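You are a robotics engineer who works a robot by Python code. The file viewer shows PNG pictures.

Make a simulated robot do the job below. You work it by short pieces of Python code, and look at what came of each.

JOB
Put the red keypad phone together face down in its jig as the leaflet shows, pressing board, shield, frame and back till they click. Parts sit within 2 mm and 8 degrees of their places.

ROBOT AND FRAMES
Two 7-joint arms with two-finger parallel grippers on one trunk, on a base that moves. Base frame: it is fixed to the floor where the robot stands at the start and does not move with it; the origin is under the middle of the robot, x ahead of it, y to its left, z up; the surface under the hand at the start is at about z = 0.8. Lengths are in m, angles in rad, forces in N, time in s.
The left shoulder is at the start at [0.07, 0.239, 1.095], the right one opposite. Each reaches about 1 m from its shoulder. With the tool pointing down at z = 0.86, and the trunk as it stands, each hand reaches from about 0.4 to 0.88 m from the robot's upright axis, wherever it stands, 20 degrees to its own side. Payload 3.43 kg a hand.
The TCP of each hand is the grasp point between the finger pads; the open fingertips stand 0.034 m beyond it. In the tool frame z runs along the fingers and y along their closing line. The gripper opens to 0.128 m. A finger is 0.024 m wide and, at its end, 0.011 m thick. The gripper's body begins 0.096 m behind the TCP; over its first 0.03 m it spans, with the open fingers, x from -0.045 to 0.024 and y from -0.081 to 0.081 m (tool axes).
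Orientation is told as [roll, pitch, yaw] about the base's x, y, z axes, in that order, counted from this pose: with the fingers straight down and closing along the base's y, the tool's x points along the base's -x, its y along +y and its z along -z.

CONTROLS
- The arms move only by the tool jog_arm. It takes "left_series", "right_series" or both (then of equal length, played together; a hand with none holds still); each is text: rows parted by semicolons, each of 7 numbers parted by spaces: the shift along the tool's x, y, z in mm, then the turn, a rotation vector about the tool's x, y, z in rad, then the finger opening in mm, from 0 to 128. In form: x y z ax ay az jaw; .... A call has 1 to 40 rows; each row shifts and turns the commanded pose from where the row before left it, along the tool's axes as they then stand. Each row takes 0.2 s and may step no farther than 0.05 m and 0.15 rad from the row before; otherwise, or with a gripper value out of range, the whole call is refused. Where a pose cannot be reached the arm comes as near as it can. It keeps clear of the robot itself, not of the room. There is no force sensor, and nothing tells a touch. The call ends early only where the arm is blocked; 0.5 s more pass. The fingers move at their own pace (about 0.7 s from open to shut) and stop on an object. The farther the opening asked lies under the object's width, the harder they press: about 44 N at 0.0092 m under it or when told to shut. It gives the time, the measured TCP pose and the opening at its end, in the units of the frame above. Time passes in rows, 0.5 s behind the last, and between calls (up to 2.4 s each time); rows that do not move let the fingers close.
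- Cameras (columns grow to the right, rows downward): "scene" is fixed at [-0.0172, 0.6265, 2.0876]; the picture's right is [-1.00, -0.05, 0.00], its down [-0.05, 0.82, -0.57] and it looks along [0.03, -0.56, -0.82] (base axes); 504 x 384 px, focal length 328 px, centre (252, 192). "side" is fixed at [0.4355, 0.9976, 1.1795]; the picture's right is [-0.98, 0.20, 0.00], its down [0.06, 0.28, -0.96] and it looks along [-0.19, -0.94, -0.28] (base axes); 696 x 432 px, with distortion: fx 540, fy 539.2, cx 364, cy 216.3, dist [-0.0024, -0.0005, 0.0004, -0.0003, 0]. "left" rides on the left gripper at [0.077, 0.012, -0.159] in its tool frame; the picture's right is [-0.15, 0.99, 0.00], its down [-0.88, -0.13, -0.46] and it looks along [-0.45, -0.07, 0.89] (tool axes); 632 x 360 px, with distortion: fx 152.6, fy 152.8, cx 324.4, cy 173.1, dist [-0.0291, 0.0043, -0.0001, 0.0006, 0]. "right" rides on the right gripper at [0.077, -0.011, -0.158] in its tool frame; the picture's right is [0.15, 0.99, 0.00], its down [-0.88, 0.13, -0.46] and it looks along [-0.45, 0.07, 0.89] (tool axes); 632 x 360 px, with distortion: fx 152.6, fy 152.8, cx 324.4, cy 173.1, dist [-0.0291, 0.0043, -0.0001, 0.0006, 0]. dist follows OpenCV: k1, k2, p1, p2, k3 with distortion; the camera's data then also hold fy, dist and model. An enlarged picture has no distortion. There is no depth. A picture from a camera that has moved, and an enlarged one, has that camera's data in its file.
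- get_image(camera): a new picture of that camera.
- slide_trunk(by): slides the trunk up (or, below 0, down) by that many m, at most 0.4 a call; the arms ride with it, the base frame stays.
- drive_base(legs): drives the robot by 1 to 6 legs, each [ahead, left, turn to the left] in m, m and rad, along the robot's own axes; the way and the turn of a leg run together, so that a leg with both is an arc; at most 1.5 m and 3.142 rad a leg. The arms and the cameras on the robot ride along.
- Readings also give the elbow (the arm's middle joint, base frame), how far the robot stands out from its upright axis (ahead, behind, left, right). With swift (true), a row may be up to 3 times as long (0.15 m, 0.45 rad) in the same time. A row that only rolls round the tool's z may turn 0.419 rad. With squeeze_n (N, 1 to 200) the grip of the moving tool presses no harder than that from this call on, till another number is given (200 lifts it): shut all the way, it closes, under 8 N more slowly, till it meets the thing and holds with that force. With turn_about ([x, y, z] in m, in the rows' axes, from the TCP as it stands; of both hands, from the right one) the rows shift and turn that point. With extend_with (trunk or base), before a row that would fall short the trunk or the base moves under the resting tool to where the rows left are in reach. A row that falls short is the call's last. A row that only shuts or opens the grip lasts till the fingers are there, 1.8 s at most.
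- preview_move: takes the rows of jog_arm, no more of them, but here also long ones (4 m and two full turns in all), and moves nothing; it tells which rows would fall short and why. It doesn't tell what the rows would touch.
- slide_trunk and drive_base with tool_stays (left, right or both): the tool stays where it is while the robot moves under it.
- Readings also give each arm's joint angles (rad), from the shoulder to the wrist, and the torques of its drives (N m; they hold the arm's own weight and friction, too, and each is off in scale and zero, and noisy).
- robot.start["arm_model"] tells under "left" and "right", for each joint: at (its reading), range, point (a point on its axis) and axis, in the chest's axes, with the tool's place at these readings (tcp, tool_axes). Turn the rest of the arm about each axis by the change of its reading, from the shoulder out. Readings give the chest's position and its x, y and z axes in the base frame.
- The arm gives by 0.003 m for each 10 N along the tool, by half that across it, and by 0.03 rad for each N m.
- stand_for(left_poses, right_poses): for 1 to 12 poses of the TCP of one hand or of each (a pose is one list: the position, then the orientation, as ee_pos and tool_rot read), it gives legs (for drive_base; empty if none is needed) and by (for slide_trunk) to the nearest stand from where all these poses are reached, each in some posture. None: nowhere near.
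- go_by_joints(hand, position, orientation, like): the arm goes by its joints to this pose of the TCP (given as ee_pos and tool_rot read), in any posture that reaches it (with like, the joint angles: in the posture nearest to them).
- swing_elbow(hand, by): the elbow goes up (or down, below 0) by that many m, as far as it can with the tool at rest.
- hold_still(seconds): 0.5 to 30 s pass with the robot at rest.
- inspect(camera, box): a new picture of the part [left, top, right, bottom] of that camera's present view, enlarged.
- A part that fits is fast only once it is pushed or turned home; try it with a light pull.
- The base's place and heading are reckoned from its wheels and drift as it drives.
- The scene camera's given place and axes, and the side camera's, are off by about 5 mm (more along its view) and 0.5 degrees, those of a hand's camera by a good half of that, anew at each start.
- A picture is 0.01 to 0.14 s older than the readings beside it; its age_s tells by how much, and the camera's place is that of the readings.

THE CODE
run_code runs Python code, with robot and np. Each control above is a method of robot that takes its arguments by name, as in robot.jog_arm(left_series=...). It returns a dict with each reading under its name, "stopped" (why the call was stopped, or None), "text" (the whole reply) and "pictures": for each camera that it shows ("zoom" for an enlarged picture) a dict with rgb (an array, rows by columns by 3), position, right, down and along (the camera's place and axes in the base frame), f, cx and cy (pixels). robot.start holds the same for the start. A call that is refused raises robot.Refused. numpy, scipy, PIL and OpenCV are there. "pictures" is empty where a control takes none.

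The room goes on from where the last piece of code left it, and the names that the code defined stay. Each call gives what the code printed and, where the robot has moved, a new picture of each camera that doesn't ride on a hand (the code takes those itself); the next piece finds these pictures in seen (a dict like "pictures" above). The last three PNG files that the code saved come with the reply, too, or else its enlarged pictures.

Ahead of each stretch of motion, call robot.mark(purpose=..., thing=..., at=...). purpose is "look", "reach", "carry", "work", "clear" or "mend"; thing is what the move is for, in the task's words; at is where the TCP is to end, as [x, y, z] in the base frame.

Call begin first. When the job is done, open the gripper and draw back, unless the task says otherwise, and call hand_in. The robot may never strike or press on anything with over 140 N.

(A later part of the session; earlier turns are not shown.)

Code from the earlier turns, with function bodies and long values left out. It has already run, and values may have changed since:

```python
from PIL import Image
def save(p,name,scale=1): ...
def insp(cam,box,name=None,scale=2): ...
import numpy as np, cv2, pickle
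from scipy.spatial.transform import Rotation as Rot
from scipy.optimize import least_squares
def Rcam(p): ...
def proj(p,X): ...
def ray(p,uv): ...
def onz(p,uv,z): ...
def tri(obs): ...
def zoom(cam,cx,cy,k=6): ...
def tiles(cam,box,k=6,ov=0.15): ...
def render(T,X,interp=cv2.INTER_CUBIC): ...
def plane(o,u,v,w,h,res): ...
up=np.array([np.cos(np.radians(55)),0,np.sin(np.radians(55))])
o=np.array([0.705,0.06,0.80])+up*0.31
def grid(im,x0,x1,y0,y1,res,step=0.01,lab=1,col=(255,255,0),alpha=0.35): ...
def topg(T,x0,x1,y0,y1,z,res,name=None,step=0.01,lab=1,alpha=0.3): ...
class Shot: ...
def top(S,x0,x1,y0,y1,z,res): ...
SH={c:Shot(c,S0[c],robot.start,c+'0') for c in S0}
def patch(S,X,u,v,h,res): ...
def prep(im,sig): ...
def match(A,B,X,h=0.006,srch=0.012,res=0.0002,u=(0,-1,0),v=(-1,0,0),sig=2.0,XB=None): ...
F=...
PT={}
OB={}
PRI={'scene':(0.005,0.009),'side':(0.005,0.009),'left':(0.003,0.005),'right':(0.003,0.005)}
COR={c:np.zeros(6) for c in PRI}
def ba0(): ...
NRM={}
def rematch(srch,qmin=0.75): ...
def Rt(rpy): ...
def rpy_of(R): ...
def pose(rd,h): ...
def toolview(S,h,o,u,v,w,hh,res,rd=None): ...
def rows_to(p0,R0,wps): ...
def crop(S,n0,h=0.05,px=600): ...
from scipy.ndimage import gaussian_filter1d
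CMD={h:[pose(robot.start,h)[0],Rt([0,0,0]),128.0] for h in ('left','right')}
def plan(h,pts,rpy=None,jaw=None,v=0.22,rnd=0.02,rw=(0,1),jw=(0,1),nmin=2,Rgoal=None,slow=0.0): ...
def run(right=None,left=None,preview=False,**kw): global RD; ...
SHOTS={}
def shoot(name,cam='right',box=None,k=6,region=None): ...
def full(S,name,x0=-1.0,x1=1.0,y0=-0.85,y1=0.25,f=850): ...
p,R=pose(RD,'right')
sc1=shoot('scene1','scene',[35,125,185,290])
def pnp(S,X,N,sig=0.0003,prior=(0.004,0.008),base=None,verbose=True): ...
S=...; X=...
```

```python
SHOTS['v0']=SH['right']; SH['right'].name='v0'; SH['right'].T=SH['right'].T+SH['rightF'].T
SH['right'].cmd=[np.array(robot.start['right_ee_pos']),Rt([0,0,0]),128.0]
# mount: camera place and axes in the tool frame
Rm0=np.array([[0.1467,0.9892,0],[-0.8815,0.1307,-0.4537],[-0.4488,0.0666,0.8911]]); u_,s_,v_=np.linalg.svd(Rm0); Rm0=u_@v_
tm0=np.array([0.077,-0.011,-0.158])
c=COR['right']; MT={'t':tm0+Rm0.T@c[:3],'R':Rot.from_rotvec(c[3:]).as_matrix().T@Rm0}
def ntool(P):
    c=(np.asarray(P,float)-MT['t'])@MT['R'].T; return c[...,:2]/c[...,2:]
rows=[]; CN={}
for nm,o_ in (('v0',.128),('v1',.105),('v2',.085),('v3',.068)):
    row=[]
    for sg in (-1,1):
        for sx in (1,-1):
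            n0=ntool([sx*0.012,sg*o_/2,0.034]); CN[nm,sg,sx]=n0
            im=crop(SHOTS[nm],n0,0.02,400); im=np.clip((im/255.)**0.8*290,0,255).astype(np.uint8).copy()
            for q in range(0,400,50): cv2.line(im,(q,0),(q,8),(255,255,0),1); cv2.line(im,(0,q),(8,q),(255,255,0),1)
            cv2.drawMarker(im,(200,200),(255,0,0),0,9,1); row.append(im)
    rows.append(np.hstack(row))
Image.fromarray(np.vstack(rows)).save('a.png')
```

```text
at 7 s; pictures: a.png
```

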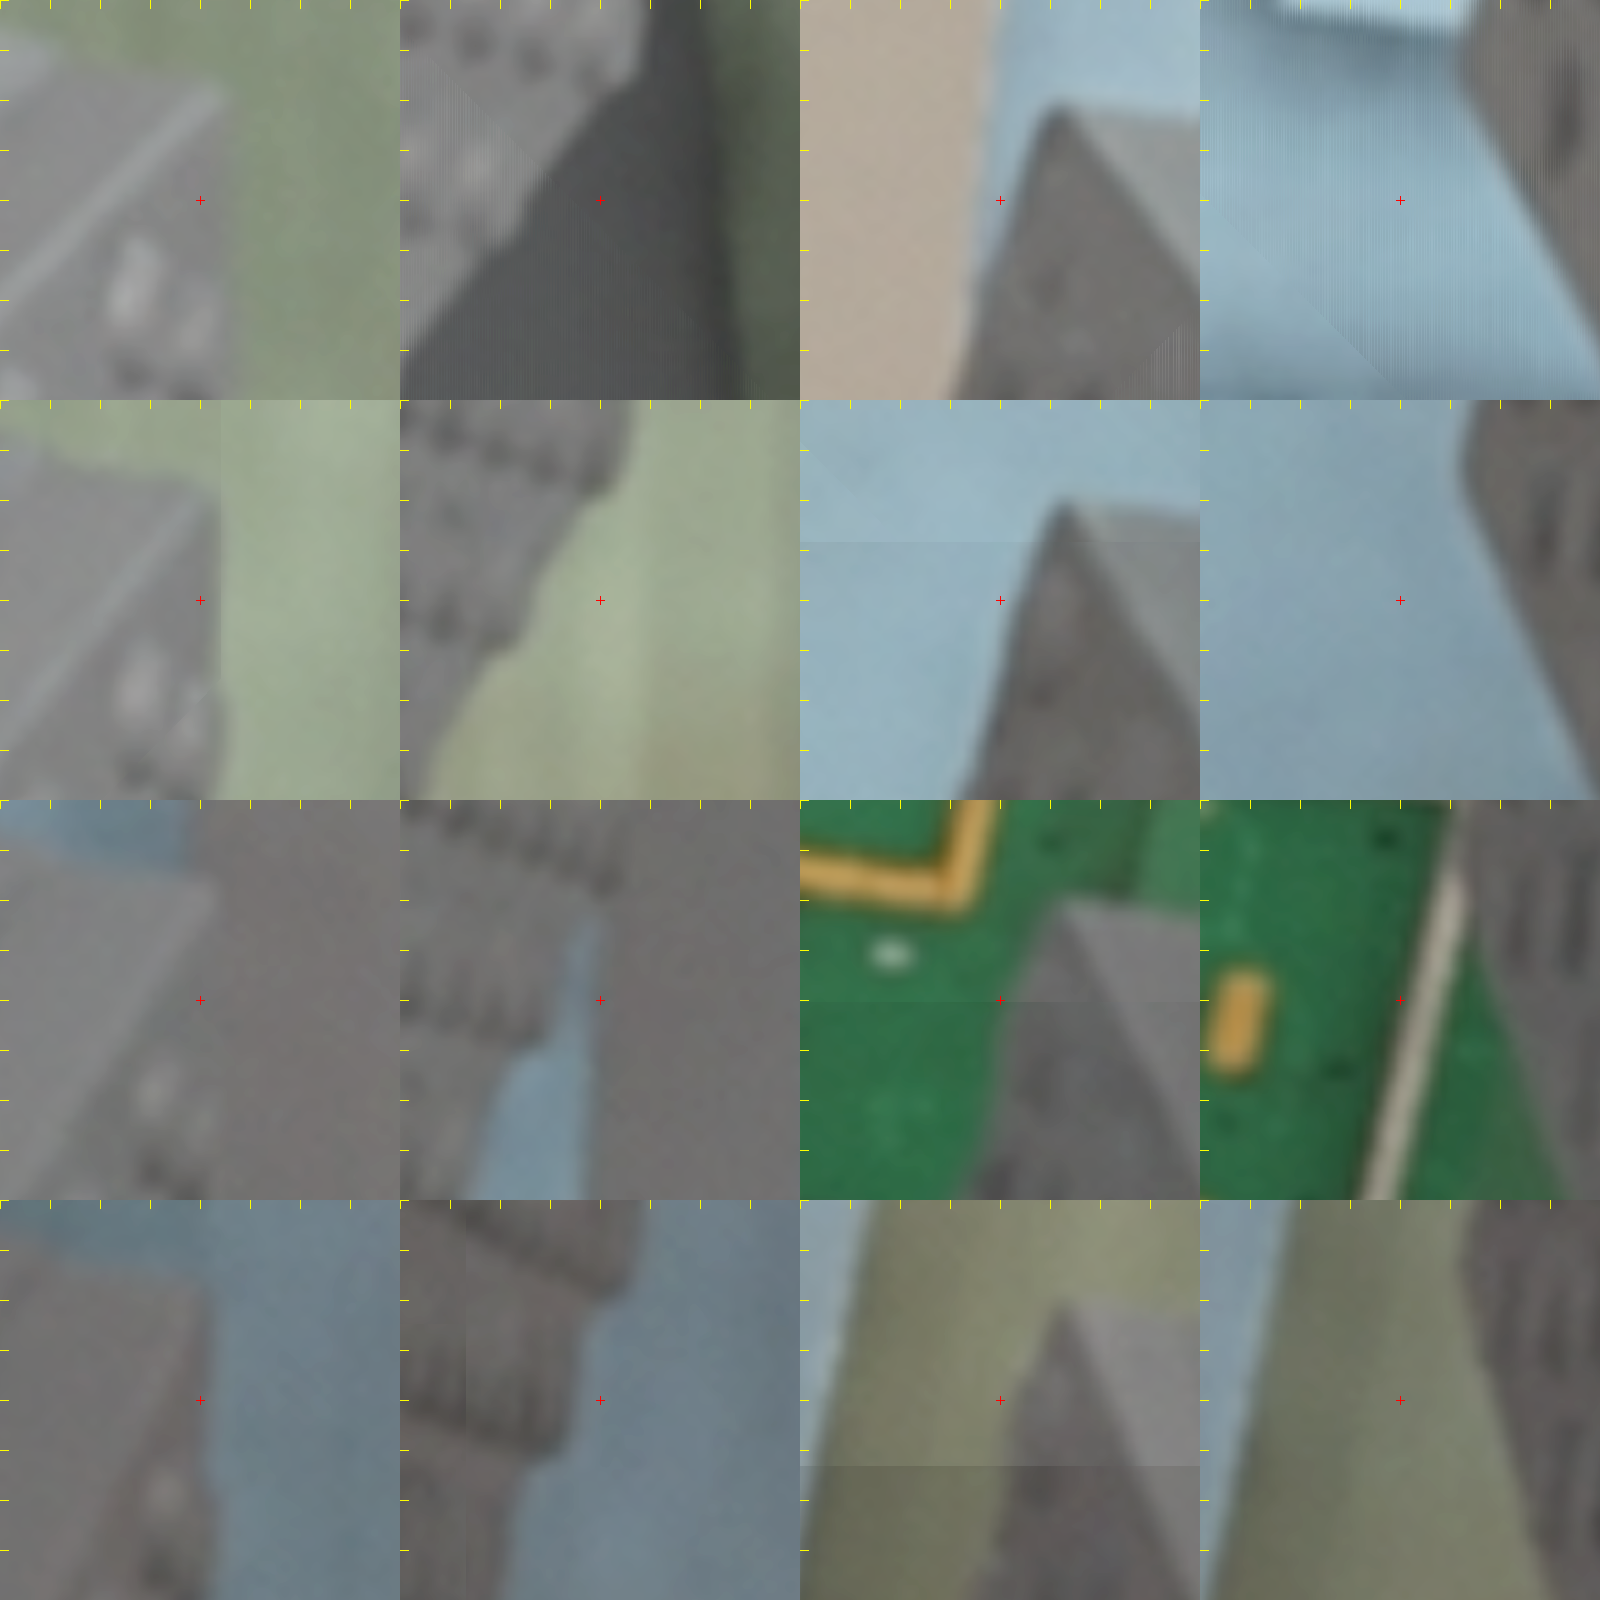

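```python
FO=[]
for nm,o_,px in (('v0',.128,[(232,95),(240,70),(253,100),(257,68)]),('v1',.105,[(218,87),(228,65),(257,97),(259,68)]),('v2',.085,[(217,85),None,(257,96),None]),('v3',.068,[(212,87),None,(260,98),(258,62)])):
    for (sg,sx),q in zip(((-1,1),(-1,-1),(1,1),(1,-1)),px):
        if q: FO.append((sg,sx,o_,CN[nm,sg,sx]+(np.array(q)-200)*0.0001))
SHOTS['left0']=SH['left']; SH['left'].name='left0'
SHOTS['scene1'].T+=[]; 
FE={}
def addf(k,ref,xyz_seen,z,h,nrm=None):
    S=SHOTS[ref]; X=S.onz(S.n(np.array(xyz_seen)/1000),z/1000); FE[k]={'X':X,'ref':ref,'h':h/1000,'u':(0,-1,0),'v':(-1,0,0),'ob':{}}
for k,x,y,z,h in [('b1',618,84,811.3,4),('b2',610,84,811.3,4),('b3',618,67,811.3,4),('b4',610,67,811.3,4),('b5',650,88,811.4,3),('b6',652,64,811.4,4),('b7',635,68,811.4,4),('b8',577,73,811.4,3),('b9',564,68,812,5),('b10',589,84,812,7),('b11',564,81,812,6),
  ('k1',509,87,813,5),('k2',509,73,813,5),('k3',482,86,813,5),('k4',482,73,813,5),('k5',495,80,813,6),('d1',525.5,-106.5,805.7,5),('d2',526,-93,805.7,3),('os',495,-113.5,810.7,5),('ws',438,-8.5,804,5),('sd',512,-16,804,3.5),
  ('s1',502,-45,811.5,1.8),('s2',502,-67,811.5,1.8),('s3',490.3,-45,811.5,1.8),('s4',490.3,-67,811.5,1.8),('gr',471.5,-172,811.5,7),('l1',514,165,811,2),('l2',514,133,811,2),('l3',474.3,165,811,2),('l4',474.3,133,811,2),
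  ('ear',438.3,149.5,812.5,4),('tor',438.6,103.5,813,2.5),('mic',439,57.3,813,2.3),('fc',636.5,-9,816.5,5),('cam',439.3,11.2,814,2.5)]:
    addf(k,'v2',(x,y,812),z,h)
for k,x,y,z,h in [('t1',439.8,-263,798.2,8),('t2',444.5,-271,798.2,5),('t3',425.5,-326.5,798.2,6),('t4',510.3,-383.5,798.2,6),('t5',693.5,-228,798.2,6),('t6',686.5,-192,798.2,3.5),('t7',410.7,-127,798.2,4),('t8',445,-229.5,798.2,5),('t9',572,-374.5,798.2,5),('t10',699,-129,798.2,4),
   ('spk',440.7,-79.7,813.2,6),('rng',441.7,-177.6,813.3,5),('vib',441.2,-129.8,812,4)]:
    addf(k,'v1',(x,y,798.2),z,h)
for k in NRM:
    if len(OB[k])>=3: FE[k]={'X':PT[k].copy(),'ref':'scene1','h':0.012,'u':(0,-1,0),'v':-up,'ob':{}}
USE=['v0','v1','v2','v3','left0','scene1','side1']
SHOTS['side1'].T+=SH['side'].T[:0]
def rem(srch,qmin=0.8):
    for k,e in FE.items():
        A=SHOTS[e['ref']]; e['ob']={e['ref']:A.n(e['X'])}
        for nm in USE:
            if nm==e['ref']: continue
            B=SHOTS[nm]; lo=B.cam!='right' or nm=='v0'
            if lo and e['h']<0.003 and nm in('scene1','side1'): continue
            Y,q=match(A,B,e['X'],e['h'],srch*(3 if B.cam=='side' else 1),0.0002 if lo else 0.000125,e['u'],e['v'],sig=2.5 if lo else 2)
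            if Y is not None and q>qmin: e['ob'][nm]=B.n(Y)
SIGS={'v0':0.0002,'v1':0.0002,'v2':0.0002,'v3':0.0002,'left0':0.00025,'scene1':0.00012,'side1':0.00015}
FING={'d':0.0,'w':0.012}
OFF={'p':np.zeros(3),'r':np.zeros(3)}
def toolpose(S):
    R=S.R.T@MT['R']; return S.t-R@MT['t'],R
def bigba():
    keys=[k for k in FE if len(FE[k]['ob'])>=2]; nS=len(USE)
    base={nm:(SHOTS[nm].R.copy(),SHOTS[nm].t.copy()) for nm in USE}; mt0,mR0=MT['t'].copy(),MT['R'].copy()
    idx={nm:[j for j,k in enumerate(keys) if nm in FE[k]['ob']] for nm in USE}
    obs={nm:np.array([FE[keys[j]]['ob'][nm] for j in idx[nm]]) for nm in USE}
    tab=[j for j,k in enumerate(keys) if k[0]=='t' and k[1].isdigit()]
    def unp(v):
        for i,nm in enumerate(USE):
            S=SHOTS[nm]; S.t=base[nm][1]+v[6*i:6*i+3]; S.R=base[nm][0]@Rot.from_rotvec(v[6*i+3:6*i+6]).as_matrix().T
        w=v[6*nS:]; MT['t']=mt0+w[:3]; MT['R']=mR0@Rot.from_rotvec(w[3:6]).as_matrix().T
        FING['d'],FING['w']=w[6],w[7]; OFF['p']=w[8:11]; OFF['r']=w[11:14]
        return w[14:].reshape(-1,3)
    def f(v):
        P=unp(v); r=np.concatenate([((SHOTS[nm].n(P[idx[nm]])-obs[nm])/SIGS[nm]).ravel() for nm in USE]); r=np.sign(r)*np.sqrt(4*np.log1p(r*r/4)); out=[r]
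        for nm in USE:
            S=SHOTS[nm]
            if S.cam=='right':
                p,R=toolpose(S); pr,Rr=pose(S.rd,'right')
                out+=[(p-pr)/0.001,Rot.from_matrix(R@Rr.T).as_rotvec()/0.0015]
                Rg=S.R0.T@Rm0; pg=S.t0-Rg@tm0
                out+=[(p-pg)/0.0012,Rot.from_matrix(R@Rg.T).as_rotvec()/0.001]
                if nm!='v0': out+=[(p-S.cmd[0]-OFF['p'])/0.0006]
            else:
                out+=[(S.t-S.t0)/PRI[S.cam][0],Rot.from_matrix(S.R.T@S.R0).as_rotvec()/PRI[S.cam][1]]
        out.append(np.concatenate([(ntool([sx*FING['w'],sg*(o_/2+FING['d']),0.034])-n)/0.0006 for sg,sx,o_,n in FO]))
        out+=[(MT['t']-tm0)/0.004,Rot.from_matrix(MT['R'].T@Rm0).as_rotvec()/0.006,[FING['d']/0.0005,(FING['w']-0.012)/0.0005],OFF['r']/0.001,(P[tab,2]-P[tab,2].mean())/0.0002]
        return np.concatenate(out)
    v0=np.concatenate([np.zeros(6*nS+6),[FING['d'],FING['w']],OFF['p'],OFF['r']]+[FE[k]['X'] for k in keys])
    s=least_squares(f,v0,x_scale=0.001,max_nfev=40); P=unp(s.x)
    for j,k in enumerate(keys): FE[k]['X']=P[j].copy()
    print('cost',s.cost,len(s.fun),len(s.x)); return keys
rem(0.0015); bigba(); rem(0.001); keys=bigba()
print(MT['t']*1000,Rot.from_matrix(MT['R'].T@Rm0).as_rotvec()*1000,FING,OFF)
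for nm in ('v0','v1','v2','v3'):
    S=SHOTS[nm]; p,R=toolpose(S); pr,Rr=pose(S.rd,'right')
    print(nm,'vis-cmd',np.round((p-S.cmd[0])*1000,2),np.round(Rot.from_matrix(R@S.cmd[1].T).as_rotvec()*1000,1),'vis-read',np.round((p-pr)*1000,2),np.round(Rot.from_matrix(R@Rr.T).as_rotvec()*1000,1))
print(np.round([(ntool([sx*FING['w'],sg*(o_/2+FING['d']),0.034])-n)*1e4 for sg,sx,o_,n in FO]).tolist())
for k in keys:
    e=FE[k]; print(k,np.round(e['X']*1000,2),' '.join(f"{nm}:{np.linalg.norm(SHOTS[nm].n(e['X'])-n)*np.linalg.norm(e['X']-SHOTS[nm].t)*1000:.2f}" for nm,n in e['ob'].items()))
```

```text
cost 148.94898828632813 692 236
cost 135.50763419703347 686 236
[  77.4575   -8.9216 -166.9871] [-0.6456 -2.726  -2.1692] {'d': np.float64(0.000729111239134593), 'w': np.float64(0.011701940898799586)} {'p': array([-0.0015,  0.0009,  0.0018]), 'r': array([ 0.,  0., -0.])}
v0 vis-cmd [-0.07  0.26  0.83] [ 0.8 -1.1  0.4] vis-read [-0.07  0.26  0.83] [ 0.8 -1.1 -0.6]
v1 vis-cmd [-1.42  1.2   2.38] [-0.6  0.3 -0.3] vis-read [ 0.28  0.3  -1.22] [ 1.4  0.3 -1.3]
v2 vis-cmd [-1.15  0.56  1.23] [-1.1  2.1  0. ] vis-read [ 0.25 -0.34 -0.47] [ 0.9  0.1 -1. ]
v3 vis-cmd [-2.05  0.89  1.84] [-5.3  1.6 -0.4] vis-read [ 1.05 -1.11  0.34] [-0.3 -2.4 -1.4]
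[[-2.0, -3.0], [-10.0, -7.0], [-4.0, -6.0], [1.0, 2.0], [7.0, 4.0], [-2.0, -2.0], [-4.0, -2.0], [2.0, 2.0], [3.0, 5.0], [-1.0, -1.0], [4.0, 3.0], [-1.0, -2.0], [7.0, 8.0]]
b1 [619.75  82.98 812.61] v2:0.03 v0:0.17 v1:0.03 v3:0.06 left0:0.03 scene1:0.04 side1:0.08
b2 [611.68  83.03 812.66] v2:0.05 v0:0.07 v1:0.12 v3:0.02 left0:0.03 scene1:0.04 side1:0.05
b3 [619.8   65.89 812.65] v2:0.02 v3:0.01 left0:0.04 scene1:0.03 side1:0.05
b4 [611.72  65.87 812.68] v2:0.01 v0:0.03 v1:0.03 v3:0.04 left0:0.11 scene1:0.01 side1:0.02
b5 [651.85  86.93 812.98] v2:0.02 left0:0.04 scene1:0.17 side1:0.10
b6 [653.84  62.8  812.91] v2:0.01 left0:0.03 scene1:0.05
b7 [636.69  66.79 812.99] v2:0.01 left0:0.04 scene1:0.10
b8 [578.47  71.84 812.73] v2:0.02 v0:0.34 v1:0.21 v3:0.03 left0:0.37 scene1:0.21 side1:0.27
b9 [565.43  66.94 812.65] v2:0.03 v0:0.11 v1:0.08 v3:0.01 left0:0.13 scene1:0.09 side1:0.14
b10 [590.59  83.07 812.74] v2:0.07 v0:0.06 v1:0.06 v3:0.04 left0:0.08 scene1:0.04
b11 [565.47  80.01 812.6 ] v2:0.03 v0:0.03 v1:0.05 v3:0.01 left0:0.10 scene1:0.06
k1 [510.13  85.57 814.3 ] v2:0.05 v0:0.11 v1:0.08 v3:0.01 left0:0.12 scene1:0.14 side1:0.06
k2 [510.11  71.61 814.33] v2:0.05 v0:0.10 v1:0.05 v3:0.02 left0:0.05 scene1:0.06 side1:0.04
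k3 [483.07  84.52 814.4 ] v2:0.03 v0:0.11 v1:0.03 v3:0.03 left0:0.14 scene1:0.04 side1:0.09
k4 [483.07  71.55 814.41] v2:0.02 v0:0.05 v1:0.03 v3:0.03 left0:0.08 scene1:0.02 side1:0.06
k5 [496.04  78.54 814.4 ] v2:0.02 v0:0.08 v1:0.04 v3:0.02 left0:0.14 scene1:0.06 side1:0.08
d1 [ 527.43 -110.94  807.18] v2:0.04 v0:0.13 v1:0.01 v3:0.03 left0:0.06 scene1:0.02 side1:0.03
d2 [527.95 -97.28 806.94] v2:0.02 v0:0.11 v1:0.03 v3:0.00 left0:0.07 scene1:0.04 side1:0.02
os [ 496.01 -115.46  812.4 ] v2:0.04 v0:0.17 v1:0.08 left0:0.06 scene1:0.03 side1:0.01
ws [437.47 -10.7  805.25] v2:0.06 v0:0.07 v1:0.08 left0:0.05 scene1:0.10
sd [513.77 -18.57 805.37] v2:0.04 v0:0.07 v1:0.02 v3:0.03 left0:0.07 scene1:0.08
s1 [502.89 -46.38 813.4 ] v2:0.07 v0:0.09 v1:0.03 v3:0.02 left0:0.15
s2 [502.87 -68.32 813.41] v2:0.07 v0:0.09 v1:0.04 v3:0.02 left0:0.04
s3 [491.31 -46.41 813.36] v2:0.04 v0:0.07 v1:0.01 v3:0.01 left0:0.23
s4 [491.29 -68.36 813.41] v2:0.02 v0:0.12 v1:0.04 v3:0.01 left0:0.16
gr [ 472.33 -173.84  812.84] v2:0.01 v0:0.15 v1:0.07 left0:0.05 scene1:0.07 side1:0.04
l1 [515.39 164.46 812.28] v2:0.06 v0:0.21 v1:0.05 v3:0.03 left0:0.12
l2 [515.33 132.25 812.23] v2:0.05 v0:0.17 v1:0.07 v3:0.02 left0:0.18
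l3 [475.39 164.39 812.37] v2:0.01 v0:0.04 v1:0.01 v3:0.02 left0:0.11
l4 [475.33 132.27 812.16] v2:0.04 v0:0.11 v1:0.07 v3:0.00 left0:0.03
ear [439.65 147.81 814.41] v2:0.04 v0:0.20 v1:0.10 left0:0.14 scene1:0.10
tor [439.87 102.07 814.38] v2:0.03 v0:0.18 v1:0.09 left0:0.06
mic [440.23  55.94 814.57] v2:0.01 v1:0.13 left0:0.15
fc [635.39  -9.92 818.21] v2:0.07 v3:0.06 scene1:0.08
cam [440.62  10.1  815.42] v2:0.03 left0:0.12
t1 [ 440.53 -264.77  799.6 ] v1:0.02 v0:0.08 left0:0.07 scene1:0.05 side1:0.04
t2 [ 445.2  -272.78  799.65] v1:0.04 v0:0.10 left0:0.19 scene1:0.06 side1:0.02
t3 [ 426.15 -328.47  799.63] v1:0.03 v0:0.13 left0:0.09 scene1:0.04 side1:0.03
t4 [ 511.15 -385.8   799.63] v1:0.03 v0:0.15 left0:0.21 scene1:0.03
t5 [ 694.7  -229.84  799.7 ] v1:0.11 v0:0.12 v2:0.06 left0:0.34 scene1:0.16 side1:0.07
t6 [ 687.11 -193.69  799.67] v1:0.36 v0:0.05 v2:0.24 v3:0.09 side1:0.32
t7 [ 411.6  -128.38  799.61] v1:0.04 v0:0.08 scene1:0.07 side1:0.04
t8 [ 445.77 -231.07  799.59] v1:0.05 v0:0.03 left0:0.14 scene1:0.14
t9 [ 573.15 -376.95  799.55] v1:0.05 v0:0.07 scene1:0.13
t10 [ 700.96 -130.39  799.61] v1:0.24 v0:0.21 v3:0.05 scene1:0.06 side1:0.09
spk [441.64 -83.98 814.8 ] v1:0.03 v0:0.11 left0:0.12 scene1:0.07 side1:0.10
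rng [ 442.41 -177.79  814.83] v1:0.05 v0:0.16 left0:0.09 scene1:0.08 side1:0.07
vib [ 442.06 -131.99  813.9 ] v1:0.05 v0:0.40 left0:0.13
L0.02_0.00 [714.17   1.12 822.31] scene1:0.23 left0:0.08
L0.02_-0.06 [714.25 -58.88 821.11] scene1:0.34 v0:0.16 left0:0.29
L0.02_-0.12 [ 714.61 -120.14  820.78] scene1:0.03 v0:0.16 left0:0.46
L0.02_-0.18 [ 714.53 -180.26  820.62] scene1:0.03 v0:0.23 left0:0.67 side1:0.15
L0.02_-0.24 [ 715.08 -241.46  819.63] scene1:0.21 v0:0.08 v2:0.13 left0:0.36
L0.07_0.00 [737.56   1.64 861.49] scene1:0.06 left0:0.02
L0.07_-0.18 [ 737.73 -177.07  861.44] scene1:0.19 left0:0.12 side1:0.33
L0.07_-0.30 [ 738.06 -297.77  859.83] scene1:0.16 left0:0.06 side1:0.02
L0.11_0.00 [760.36   4.91 903.53] scene1:0.06 left0:0.02
L0.11_-0.18 [ 761.98 -175.56  900.77] scene1:0.02 left0:0.01
L0.11_-0.24 [ 762.42 -234.97  900.91] scene1:0.07 left0:0.03
L0.15_-0.18 [ 785.05 -173.26  940.79] scene1:0.01 left0:0.00
at 7 s; pictures: none, as the robot has not moved
```

```python
FIX={'side':(SHOTS['side1'].R.copy(),SHOTS['side1'].t.copy()),'scene':(SHOTS['scene1'].R.copy(),SHOTS['scene1'].t.copy())}
def setfix(S): S.R,S.t=FIX[S.cam][0].copy(),FIX[S.cam][1].copy()
for S in (SHOTS['side3'],SH['side']): setfix(S)
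setfix(SH['scene'])
SHOTS['v3'].T+=SHOTS['v3b'].T[:0]
def view(S,X0,h=0.03,px=800,aspect=1.0,flip=None,gam=0.8):
    """upright pinhole crop round world point X0, h = half width in m; gives image and a mapper"""
    X0=np.asarray(X0,float); d=X0-S.t; dist=np.linalg.norm(d); d/=dist
    upv=np.array([0,0,1.]) if S.cam=='side' else np.array([1.,0,0])
    rt=np.cross(d,upv); rt/=np.linalg.norm(rt); dn=np.cross(d,rt)
    res=2*h/px; py=int(px*aspect)
    im=S.render(plane(X0-rt*h-dn*py*res/2,rt,dn,px*res,py*res,res)); im=np.ascontiguousarray((255*(im/255.)**gam).astype(np.uint8))
    def mp(X):
        c=np.asarray(X,float)-S.t; k=dist/(c@d); return np.stack([(c@rt)*k/res+px/2,(c@dn)*k/res+py/2],-1)
    def inv(uv):
        uv=np.asarray(uv,float); return S.n(X0+rt*(uv[...,0:1]-px/2)*res+dn*(uv[...,1:2]-py/2)*res)
    return im,mp,inv
def draw(im,mp,P,col=(255,255,0),closed=True):
    cv2.polylines(im,[np.round((mp(P)-0.5)*16).astype(np.int32)],closed,col,1,cv2.LINE_AA,4)
def fingers(p,R,o_):
    return [np.array([[sx*0.012,sg*(o_/2+t),z] for sx,t,z in ((1,0,0.0),(1,0,0.034),(-1,0,0.034),(-1,0,0.0))])@R.T+p for sg in (-1,1) for t in [0]]
p,R=toolpose(SHOTS['v3'])
im,mp,inv=view(SHOTS['side3'],p+[0,0,-0.03],0.03,1200,0.8)
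for P in fingers(p,R,0.068+0.0014): draw(im,mp,P,closed=False)
Image.fromarray(im).save('a.png')
ims=[]
for nm in ('v3','left0'):
    im=topg(SHOTS[nm],0.535,0.672,0.117,0.182,0.8195,0.0001,None,0.005,2,alpha=0.0); ims.append((255*(im/255.)**0.6).astype(np.uint8))
Image.fromarray(np.hstack(ims)).save('b.png')
```

```text
at 7 s; pictures: a.png, b.png
```

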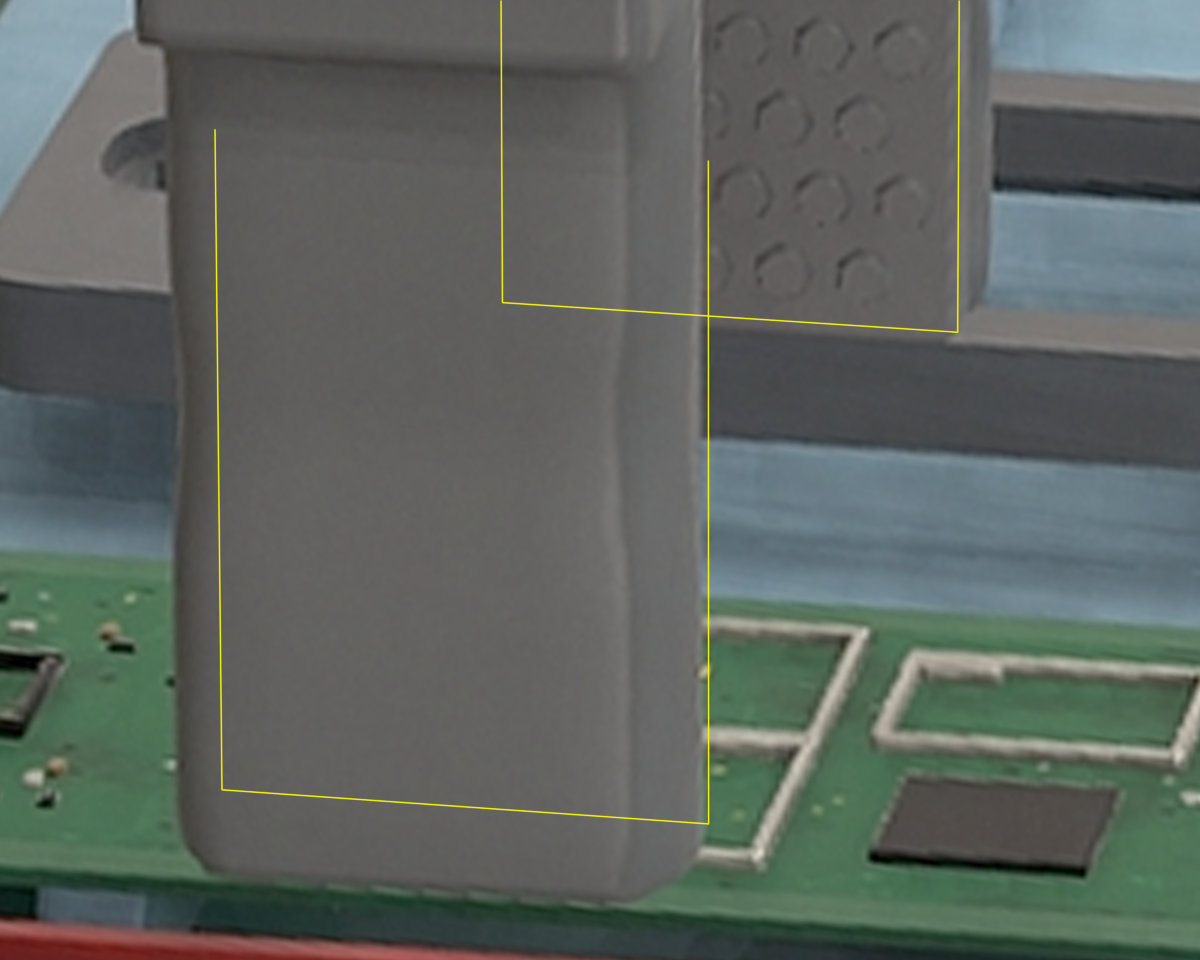

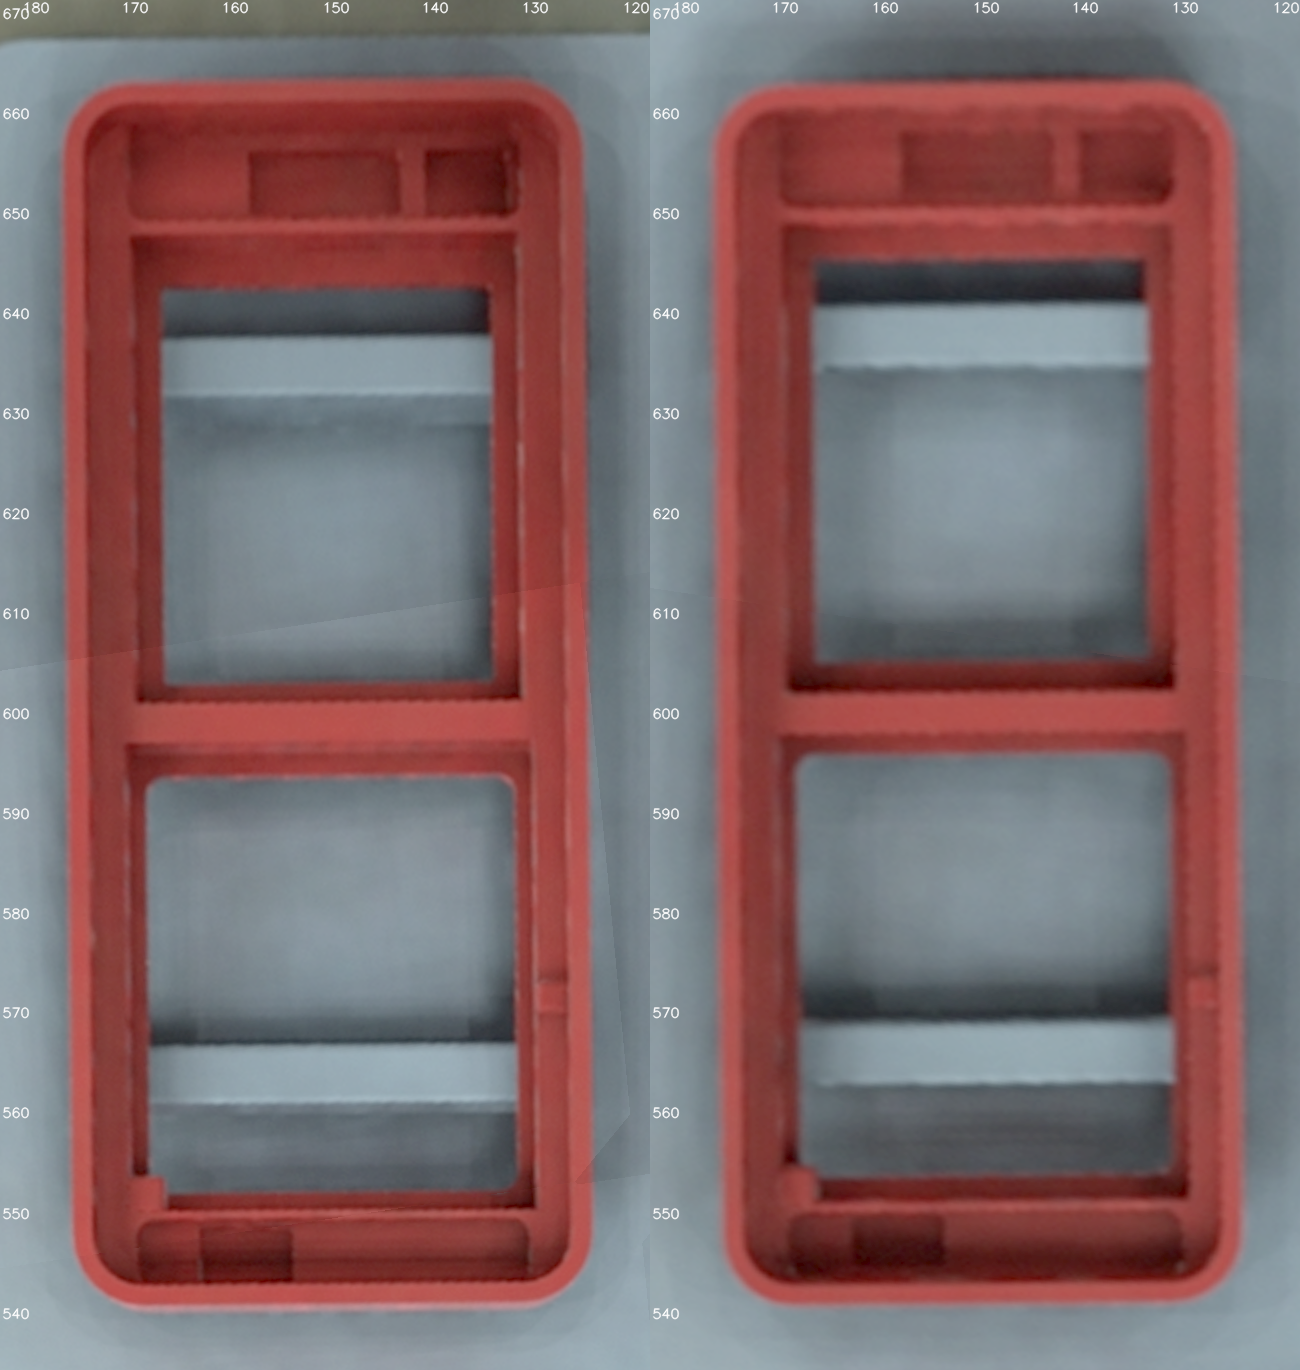

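```python
def Rz2(a): return np.array([[np.cos(a),-np.sin(a),0],[np.sin(a),np.cos(a),0],[0,0,1]])
def rrect(L,W,r,n=8):
    P=[]
    for k,(sx,sy) in enumerate(((1,1),(-1,1),(-1,-1),(1,-1))):
        for a in np.linspace(k*np.pi/2,(k+1)*np.pi/2,n): P.append([sx*(L/2-r)+r*np.cos(a),sy*(W/2-r)+r*np.sin(a),0])
    return np.array(P)
def rect_samples(L,W,r,sides,step):
    out=[]
    for s in sides:   # F(+x) B(-x) L(+y) R(-y)
        ln=(W if s in 'FB' else L)/2-r-0.3; n=max(2,int(2*ln/step)+1)
        for t in np.linspace(-ln,ln,n+1)[:-1]+ln/n: out.append((s,t))
    return out
SN={'F':(1,0),'B':(-1,0),'L':(0,1),'R':(0,-1)}
def rect_geom(q,smp):
    R=Rz2(np.radians(q['yaw']))@Rot.from_euler('xy',[q.get('rx',0),q.get('ry',0)],degrees=True).as_matrix() if 'Rm' not in q else q['Rm']
    N=np.array([SN[s]+(0,) for s,t in smp],float); T=np.stack([-N[:,1],N[:,0],N[:,2]],1); t=np.array([t for s,t in smp])
    P=N*np.array([q['L']/2,q['W']/2,0])+T*t[:,None]
    return (P@R.T+[q['x'],q['y'],q['z']])/1000,N@R.T,T@R.T
def find_edges(S,P,N,T,srch,tw=0.8,pol=None,sig=0.12,minc=6):
    a=np.arange(-srch-0.5,srch+0.5001,0.04); b=np.linspace(-tw,tw,7)
    X=P[:,None,None,:]+(a[None,None,:,None]*N[:,None,None,:]+b[None,:,None,None]*T[:,None,None,:])/1000
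    im=S.render(X.reshape(-1,len(a),3)).reshape(len(P),len(b),len(a),3).astype(np.float32); bad=(im.sum(-1)==0).any((1,2))
    pr=im.mean(1); g=gaussian_filter1d(pr,sig/0.04,axis=1,order=1)/0.04
    m=np.linalg.norm(g,axis=2) if pol is None else g@(np.asarray(pol,float)/np.linalg.norm(pol))
    m[:,np.abs(a)>srch]=-1e9; i=m.argmax(1); k=np.arange(len(P)); y0,y1,y2=m[k,i-1],m[k,i],m[k,i+1]
    ok=(~bad)&(y0>-1e8)&(y2>-1e8)&(y1>minc)
    d=a[i]+np.where(ok,0.04*0.5*(y0-y2)/np.where(ok,y0-2*y1+y2-1e-9,1),0)
    return d,ok,y1
def fitrect(views,q,free=('x','y','yaw','L','W','z'),srch=(1.0,0.4),step=2.0,pol=None,verbose=True,name='',mask=None,minc=6):
    q=dict(q); views=[(SHOTS[v],'FBLR') if isinstance(v,str) else ((SHOTS[v[0]] if isinstance(v[0],str) else v[0]),v[1]) for v in views]
    for sr in srch:
        data=[]
        for S,sides in views:
            smp=rect_samples(q['L'],q['W'],q.get('r',0.5),sides,step)
            if mask: smp=[s for s in smp if mask(*s)]
            P,N,T=rect_geom(q,smp); d,ok,_=find_edges(S,P,N,T,sr,min(0.8,step/2),pol,minc=minc)
            if ok.sum(): data.append((S,[s for s,o in zip(smp,ok) if o],S.ray(S.n(P+N*d[:,None]/1000))[ok]))
        def res(v,split=False):
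            qq=dict(q); qq.update(zip(free,v)); out=[]
            for S,smp,rays in data:
                P,N,T=rect_geom(qq,smp); m=np.cross(T,rays); m/=np.linalg.norm(m,axis=1,keepdims=True); m*=np.sign((m*N).sum(1))[:,None]
                out.append(((S.t-P)*m).sum(1)*1000)
            return out if split else np.concatenate(out)
        v0=np.array([q.get(k,0) for k in free],float)
        s=least_squares(lambda v:np.r_[res(v),(v-v0)*0.003],v0,loss='soft_l1',f_scale=0.08)
        s=least_squares(lambda v:np.r_[res(v),(v-v0)*0.003],s.x,loss='cauchy',f_scale=0.08)
        q.update(zip(free,map(float,s.x)))
    if verbose:
        txt=''
        for (S,smp,_),r in zip(data,res(s.x,True)):
            sd=np.array([a for a,b in smp]); txt+=f' | {S.name} '+' '.join(f'{c}{(sd==c).sum()}:{np.median(r[sd==c]):+.2f}' for c in 'FBLR' if (sd==c).any())
        print(name,' '.join(f'{k}={v:.2f}' for k,v in q.items() if k!='Rm'),txt)
    return q
def outline(q,dz=0):
    R=Rz2(np.radians(q['yaw']))@Rot.from_euler('xy',[q.get('rx',0),q.get('ry',0)],degrees=True).as_matrix()
    return ((rrect(q['L'],q['W'],q.get('r',0.3))+[0,0,dz])@R.T+[q['x'],q['y'],q['z']])/1000
G={}
G['hous']=fitrect([('v3','FLR'),('left0','FBLR'),('v1','FL'),('v0','FL'),('v2','L')],dict(x=602.1,y=150.3,yaw=0.5,L=122,W=51.6,z=819.8,r=7),name='housing',srch=(0.6,0.4))
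G['housin']=fitrect([('v3','FBLR'),('left0','FBLR'),('v1','BR'),('v2','B')],dict(G['hous'],L=118.2,W=47.8,r=5),name='housing inner',srch=(0.6,0.4),minc=3)
G['lens']=fitrect([('v3','FBLR'),('left0','FBLR'),('v2','FBL'),('v1','FL')],dict(x=495.3,y=148.3,yaw=0,L=45.8,W=38,z=812.3,r=1),name='lens')
G['key']=fitrect([('v3','FBR'),('left0','FBR'),('v2','FBL'),('v1','FL')],dict(x=496,y=78.6,yaw=0.4,L=46.6,W=40.6,z=814.3,r=5),name='keypad')
G['board']=fitrect([('v3','BR'),('left0','FBR'),('v2','FBL'),('v1','L')],dict(x=602.7,y=74.6,yaw=0.5,L=116,W=46.4,z=812.6,r=5),name='board')
G['frame']=fitrect([('v3','FR'),('left0','FBR'),('v2','FLR'),('v1','L')],dict(x=602.7,y=0.3,yaw=0.5,L=116,W=46.4,z=818.2,r=5),name='frame')
G['jig']=fitrect([('v0','FLR'),('left0','FR'),('v1','R'),('scene1','FR')],dict(x=548.5,y=-311,yaw=0.6,L=149,W=83,z=814,r=6),name='jig',mask=lambda s,t:s in 'FB' or abs(t)>24,srch=(2,0.6))
G['jigin']=fitrect([('v0','BL'),('left0','FBL'),('v1','BL'),('scene1','BL')],dict(G['jig'],L=122.5,W=52.5,r=7),name='jig pocket',mask=lambda s,t:s in 'FB' or abs(t)>24,srch=(1.5,0.6))
ims=[]
for nm in ('v0','v1','left0'):
    im,mp,inv=view(SHOTS[nm],[0.549,-0.311,0.814],0.05,600,1.7); draw(im,mp,outline(G['jig'])); draw(im,mp,outline(G['jigin'])); ims.append(im)
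Image.fromarray(np.hstack(ims)).save('a.png')
im,mp,inv=view(SHOTS['side1'],[0.549,-0.311,0.81],0.085,1700,0.35); draw(im,mp,outline(G['jig'])); draw(im,mp,outline(G['jigin'])); Image.fromarray(im).save('b.png')
```

```text
housing x=602.69 y=150.56 yaw=0.47 L=122.18 W=50.70 z=819.06 r=7.00  | v3 F2:+0.26 | left0 F19:-0.02 B19:-0.00 R47:+0.00 | v1 F19:-0.05 | v0 F13:+0.13 L6:-0.01 | v2 L1:+0.28
housing inner x=602.62 y=150.64 yaw=0.51 L=117.89 W=49.03 z=819.93 r=5.00  | v3 F20:+0.04 B20:+0.11 L28:+0.03 R13:+0.03 | left0 F14:-0.18 B20:-0.04 L36:-0.05 R28:-0.06 | v1 B20:-0.05 R24:+0.04 | v2 B20:+0.02
lens x=495.55 y=148.29 yaw=0.48 L=46.23 W=38.23 z=812.28 r=1.00  | v3 F18:+0.10 B18:+0.05 L22:+0.02 R22:+0.06 | left0 F18:-0.05 B18:+0.01 L22:-0.04 R22:-0.10 | v2 F18:-0.01 B18:-0.06 L22:+0.04 | v1 F18:-0.03 L22:-0.03
keypad x=496.21 y=78.35 yaw=0.52 L=47.08 W=41.19 z=814.02 r=5.00  | v3 F16:+0.02 B16:-0.01 R19:-0.00 | left0 F16:+0.07 B16:+0.01 R19:+0.00 | v2 F16:-0.04 B16:-0.01 L19:-0.02 | v1 F16:-0.01 L19:+0.03
board x=603.34 y=74.16 yaw=0.51 L=116.91 W=47.07 z=812.37 r=5.00  | v3 B19:-0.04 R54:+0.01 | left0 F19:+0.03 B19:+0.06 R52:+0.01 | v2 F12:-0.11 B18:-0.04 L44:+0.01 | v1 L52:+0.00
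frame x=603.44 y=-0.30 yaw=0.52 L=116.33 W=46.66 z=818.13 r=5.00  | v3 F1:+0.00 R2:+0.06 | left0 B18:-0.01 | v2 L52:-0.00 R10:-0.01 | v1 L27:-0.01
jig x=549.76 y=-313.20 yaw=0.66 L=149.62 W=82.96 z=813.85 r=6.00  | v0 F36:+0.09 L44:+0.00 R22:+0.02 | left0 F36:-0.02 R10:+0.03 | v1 R1:-0.14 | scene1 F35:-0.02 R29:-0.13
jig pocket x=549.48 y=-313.60 yaw=0.65 L=122.45 W=52.30 z=813.92 r=7.00  | v0 B19:-0.05 L30:-0.01 | left0 F19:-0.00 B19:-0.02 L30:-0.03 | v1 B19:+0.13 L26:+0.05 | scene1 B19:+0.13 L27:-0.07
at 7 s; pictures: a.png, b.png
```

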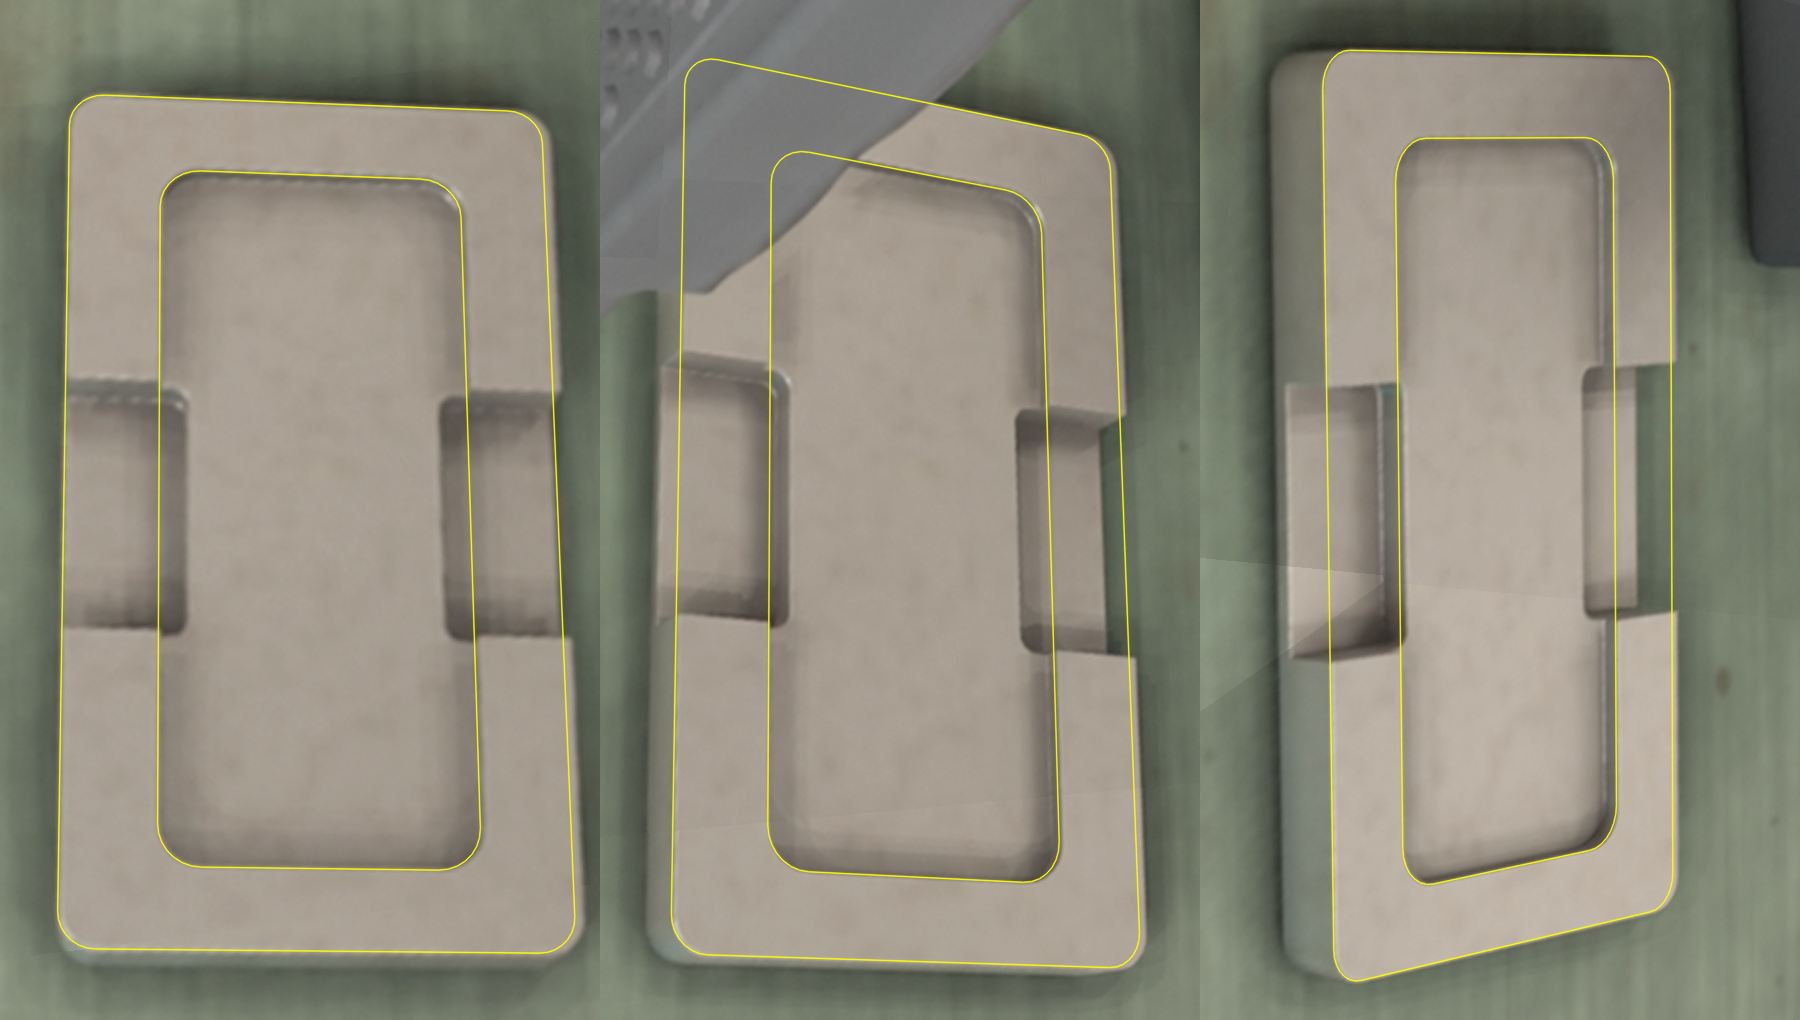

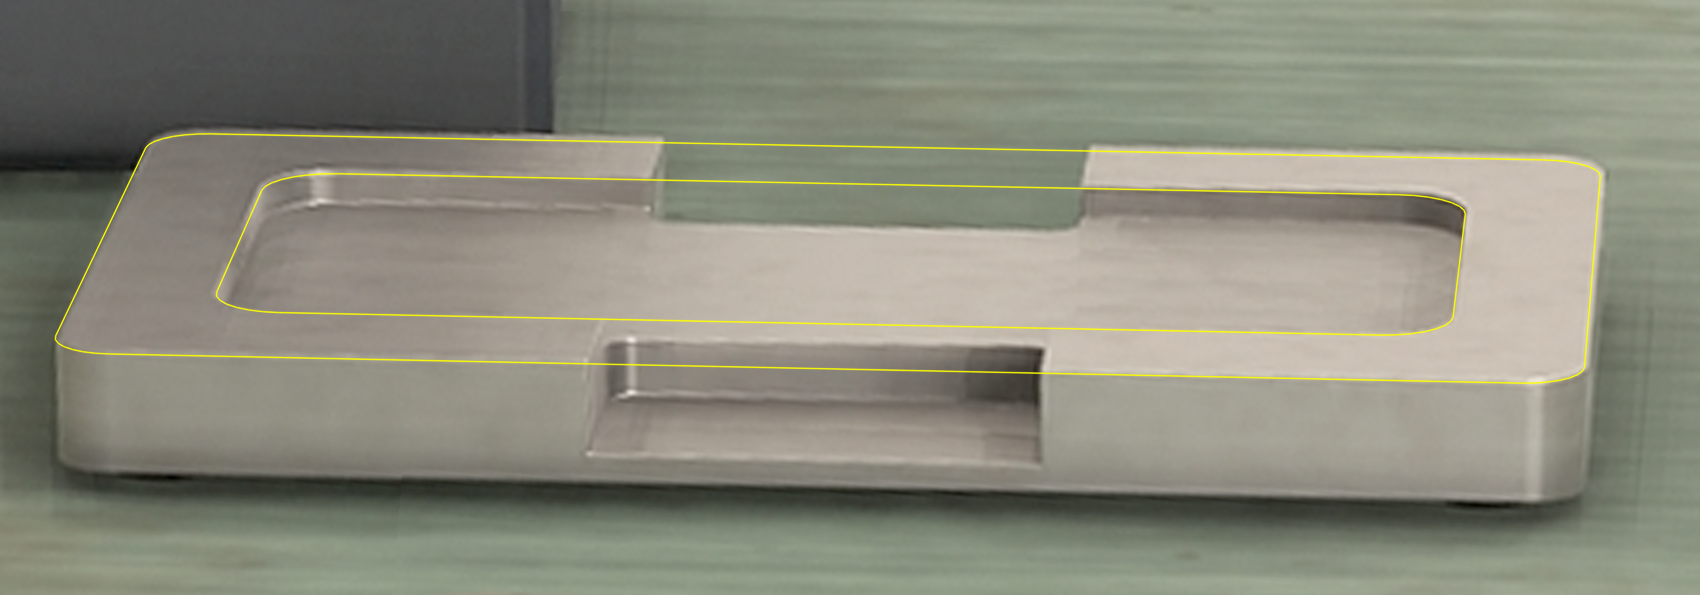

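```python
G['hous']=fitrect([('v3','FLR'),('left0','FBLR'),('v1','FL'),('v0','FL'),('v2','L')],dict(x=602.8,y=149.2,yaw=0.5,L=122,W=52,z=819.8,r=7),name='housing',srch=(0.9,0.5))
G['housin']=fitrect([('v3','FBLR'),('left0','FBLR'),('v1','BR'),('v2','B')],dict(G['hous'],L=118.2,W=48.2,r=5),name='housing inner',srch=(0.6,0.4),minc=3)
G['jig']=fitrect([('v0','FLR'),('left0','FR'),('v1','R'),('scene1','FR')],dict(G['jig'],y=-313.8,W=84,L=150),name='jig',mask=lambda s,t:s in 'FB' or abs(t)>24,srch=(1.2,0.6),free=('x','y','yaw','W','z'))
G['jigin']=fitrect([('v0','BL'),('left0','FBL'),('v1','BL'),('scene1','BL')],dict(G['jig'],L=122.6,W=52.6,r=7),name='jig pocket',mask=lambda s,t:s in 'FB' or abs(t)>24,srch=(1.0,0.6),free=('L','W','z'))
G['frame']=fitrect([('v3','FR'),('left0','FBR'),('v2','FLR'),('v1','L')],dict(G['board'],y=-0.5,z=818.2,r=5,L=117.4,W=47.4),name='frame',srch=(1.2,0.5))
def local(S,q,z,a0,a1,b0,b1,res=0.1,gam=0.7,step=5,alpha=0.25,stretch=False):
    """ortho view in the part's frame q (mm): up=+a, left=+b"""
    R=Rz2(np.radians(q['yaw'])); o_=(R@[a1,b1,0]+[q['x'],q['y'],z])/1000
    im=S.render(plane(o_,-R[:,1],-R[:,0],(b1-b0)/1000,(a1-a0)/1000,res/1000)).astype(float)
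    if stretch: g=im[...,0]; lo,hi=np.percentile(g,[1,99]); im=np.repeat(np.clip((g-lo)/(hi-lo),0,1)[...,None]*255,3,2)
    im=np.ascontiguousarray((255*(im/255.)**gam).astype(np.uint8)); ov=im.copy()
    for a in np.arange(np.ceil(a0/step)*step,a1+1e-6,step):
        r=int(round((a1-a)/res-0.5)); cv2.line(ov,(0,r),(im.shape[1],r),(255,255,0),1); cv2.line(im,(0,r),(10,r),(255,255,0),1); cv2.putText(im,f'{a:.0f}',(12,r+4),0,0.4,(255,255,255),1,cv2.LINE_AA)
    for b in np.arange(np.ceil(b0/step)*step,b1+1e-6,step):
        c=int(round((b1-b)/res-0.5)); cv2.line(ov,(c,0),(c,im.shape[0]),(255,255,0),1); cv2.line(im,(c,0),(c,10),(255,255,0),1); cv2.putText(im,f'{b:.0f}',(c-8,22),0,0.4,(255,255,255),1,cv2.LINE_AA)
    return cv2.addWeighted(ov,alpha,im,1-alpha,0)
zr=G['hous']['z']
Image.fromarray(np.hstack([local(SHOTS[nm],G['hous'],zr-3,-64,64,-28,28,0.09,stretch=True,gam=1,alpha=0.1) for nm in ('v3','left0','v1')])).save('a.png')
im,mp,inv=view(SHOTS['side1'],[0.603,0.149,0.815],0.07,1750,0.4,gam=0.6); draw(im,mp,outline(G['hous'])); draw(im,mp,outline(G['hous'],-9)); Image.fromarray(im).save('b.png')
```

```text
housing x=602.70 y=149.21 yaw=0.48 L=122.07 W=52.13 z=819.42 r=7.00  | v3 F19:+0.29 L54:+0.03 R54:-0.03 | left0 F19:-0.02 B19:+0.00 L54:-0.01 R54:+0.08 | v1 F15:-0.22 L54:+0.01 | v0 F17:+0.02 L54:+0.08 | v2 L44:-0.07
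housing inner x=602.63 y=149.20 yaw=0.49 L=117.88 W=47.90 z=819.93 r=5.00  | v3 F19:+0.04 B19:+0.11 L54:+0.02 R52:-0.25 | left0 F14:-0.16 B19:-0.04 L54:-0.02 R54:+0.04 | v1 B19:-0.05 R31:+0.01 | v2 B19:+0.02
jig x=549.60 y=-313.90 yaw=0.69 L=150.00 W=84.37 z=813.77 r=6.00  | v0 F36:+0.07 L44:+0.00 R44:+0.05 | left0 F36:-0.05 R44:+0.01 | v1 R44:-0.02 | scene1 F34:+0.03 R37:-0.02
jig pocket x=549.60 y=-313.90 yaw=0.69 L=122.62 W=52.90 z=813.93 r=7.00  | v0 B20:-0.03 L30:-0.03 | left0 F20:-0.19 B20:-0.00 L30:-0.02 | v1 B20:+0.16 L25:+0.05 | scene1 B20:+0.13 L27:-0.03
frame x=603.94 y=-0.71 yaw=0.49 L=117.31 W=47.47 z=818.24 r=5.00  | v3 F19:+0.05 R54:+0.04 | left0 F19:-0.02 B19:+0.01 R54:-0.04 | v2 F18:-0.03 L52:+0.01 R51:+0.00 | v1 L25:-0.08
at 7 s; pictures: a.png, b.png
```

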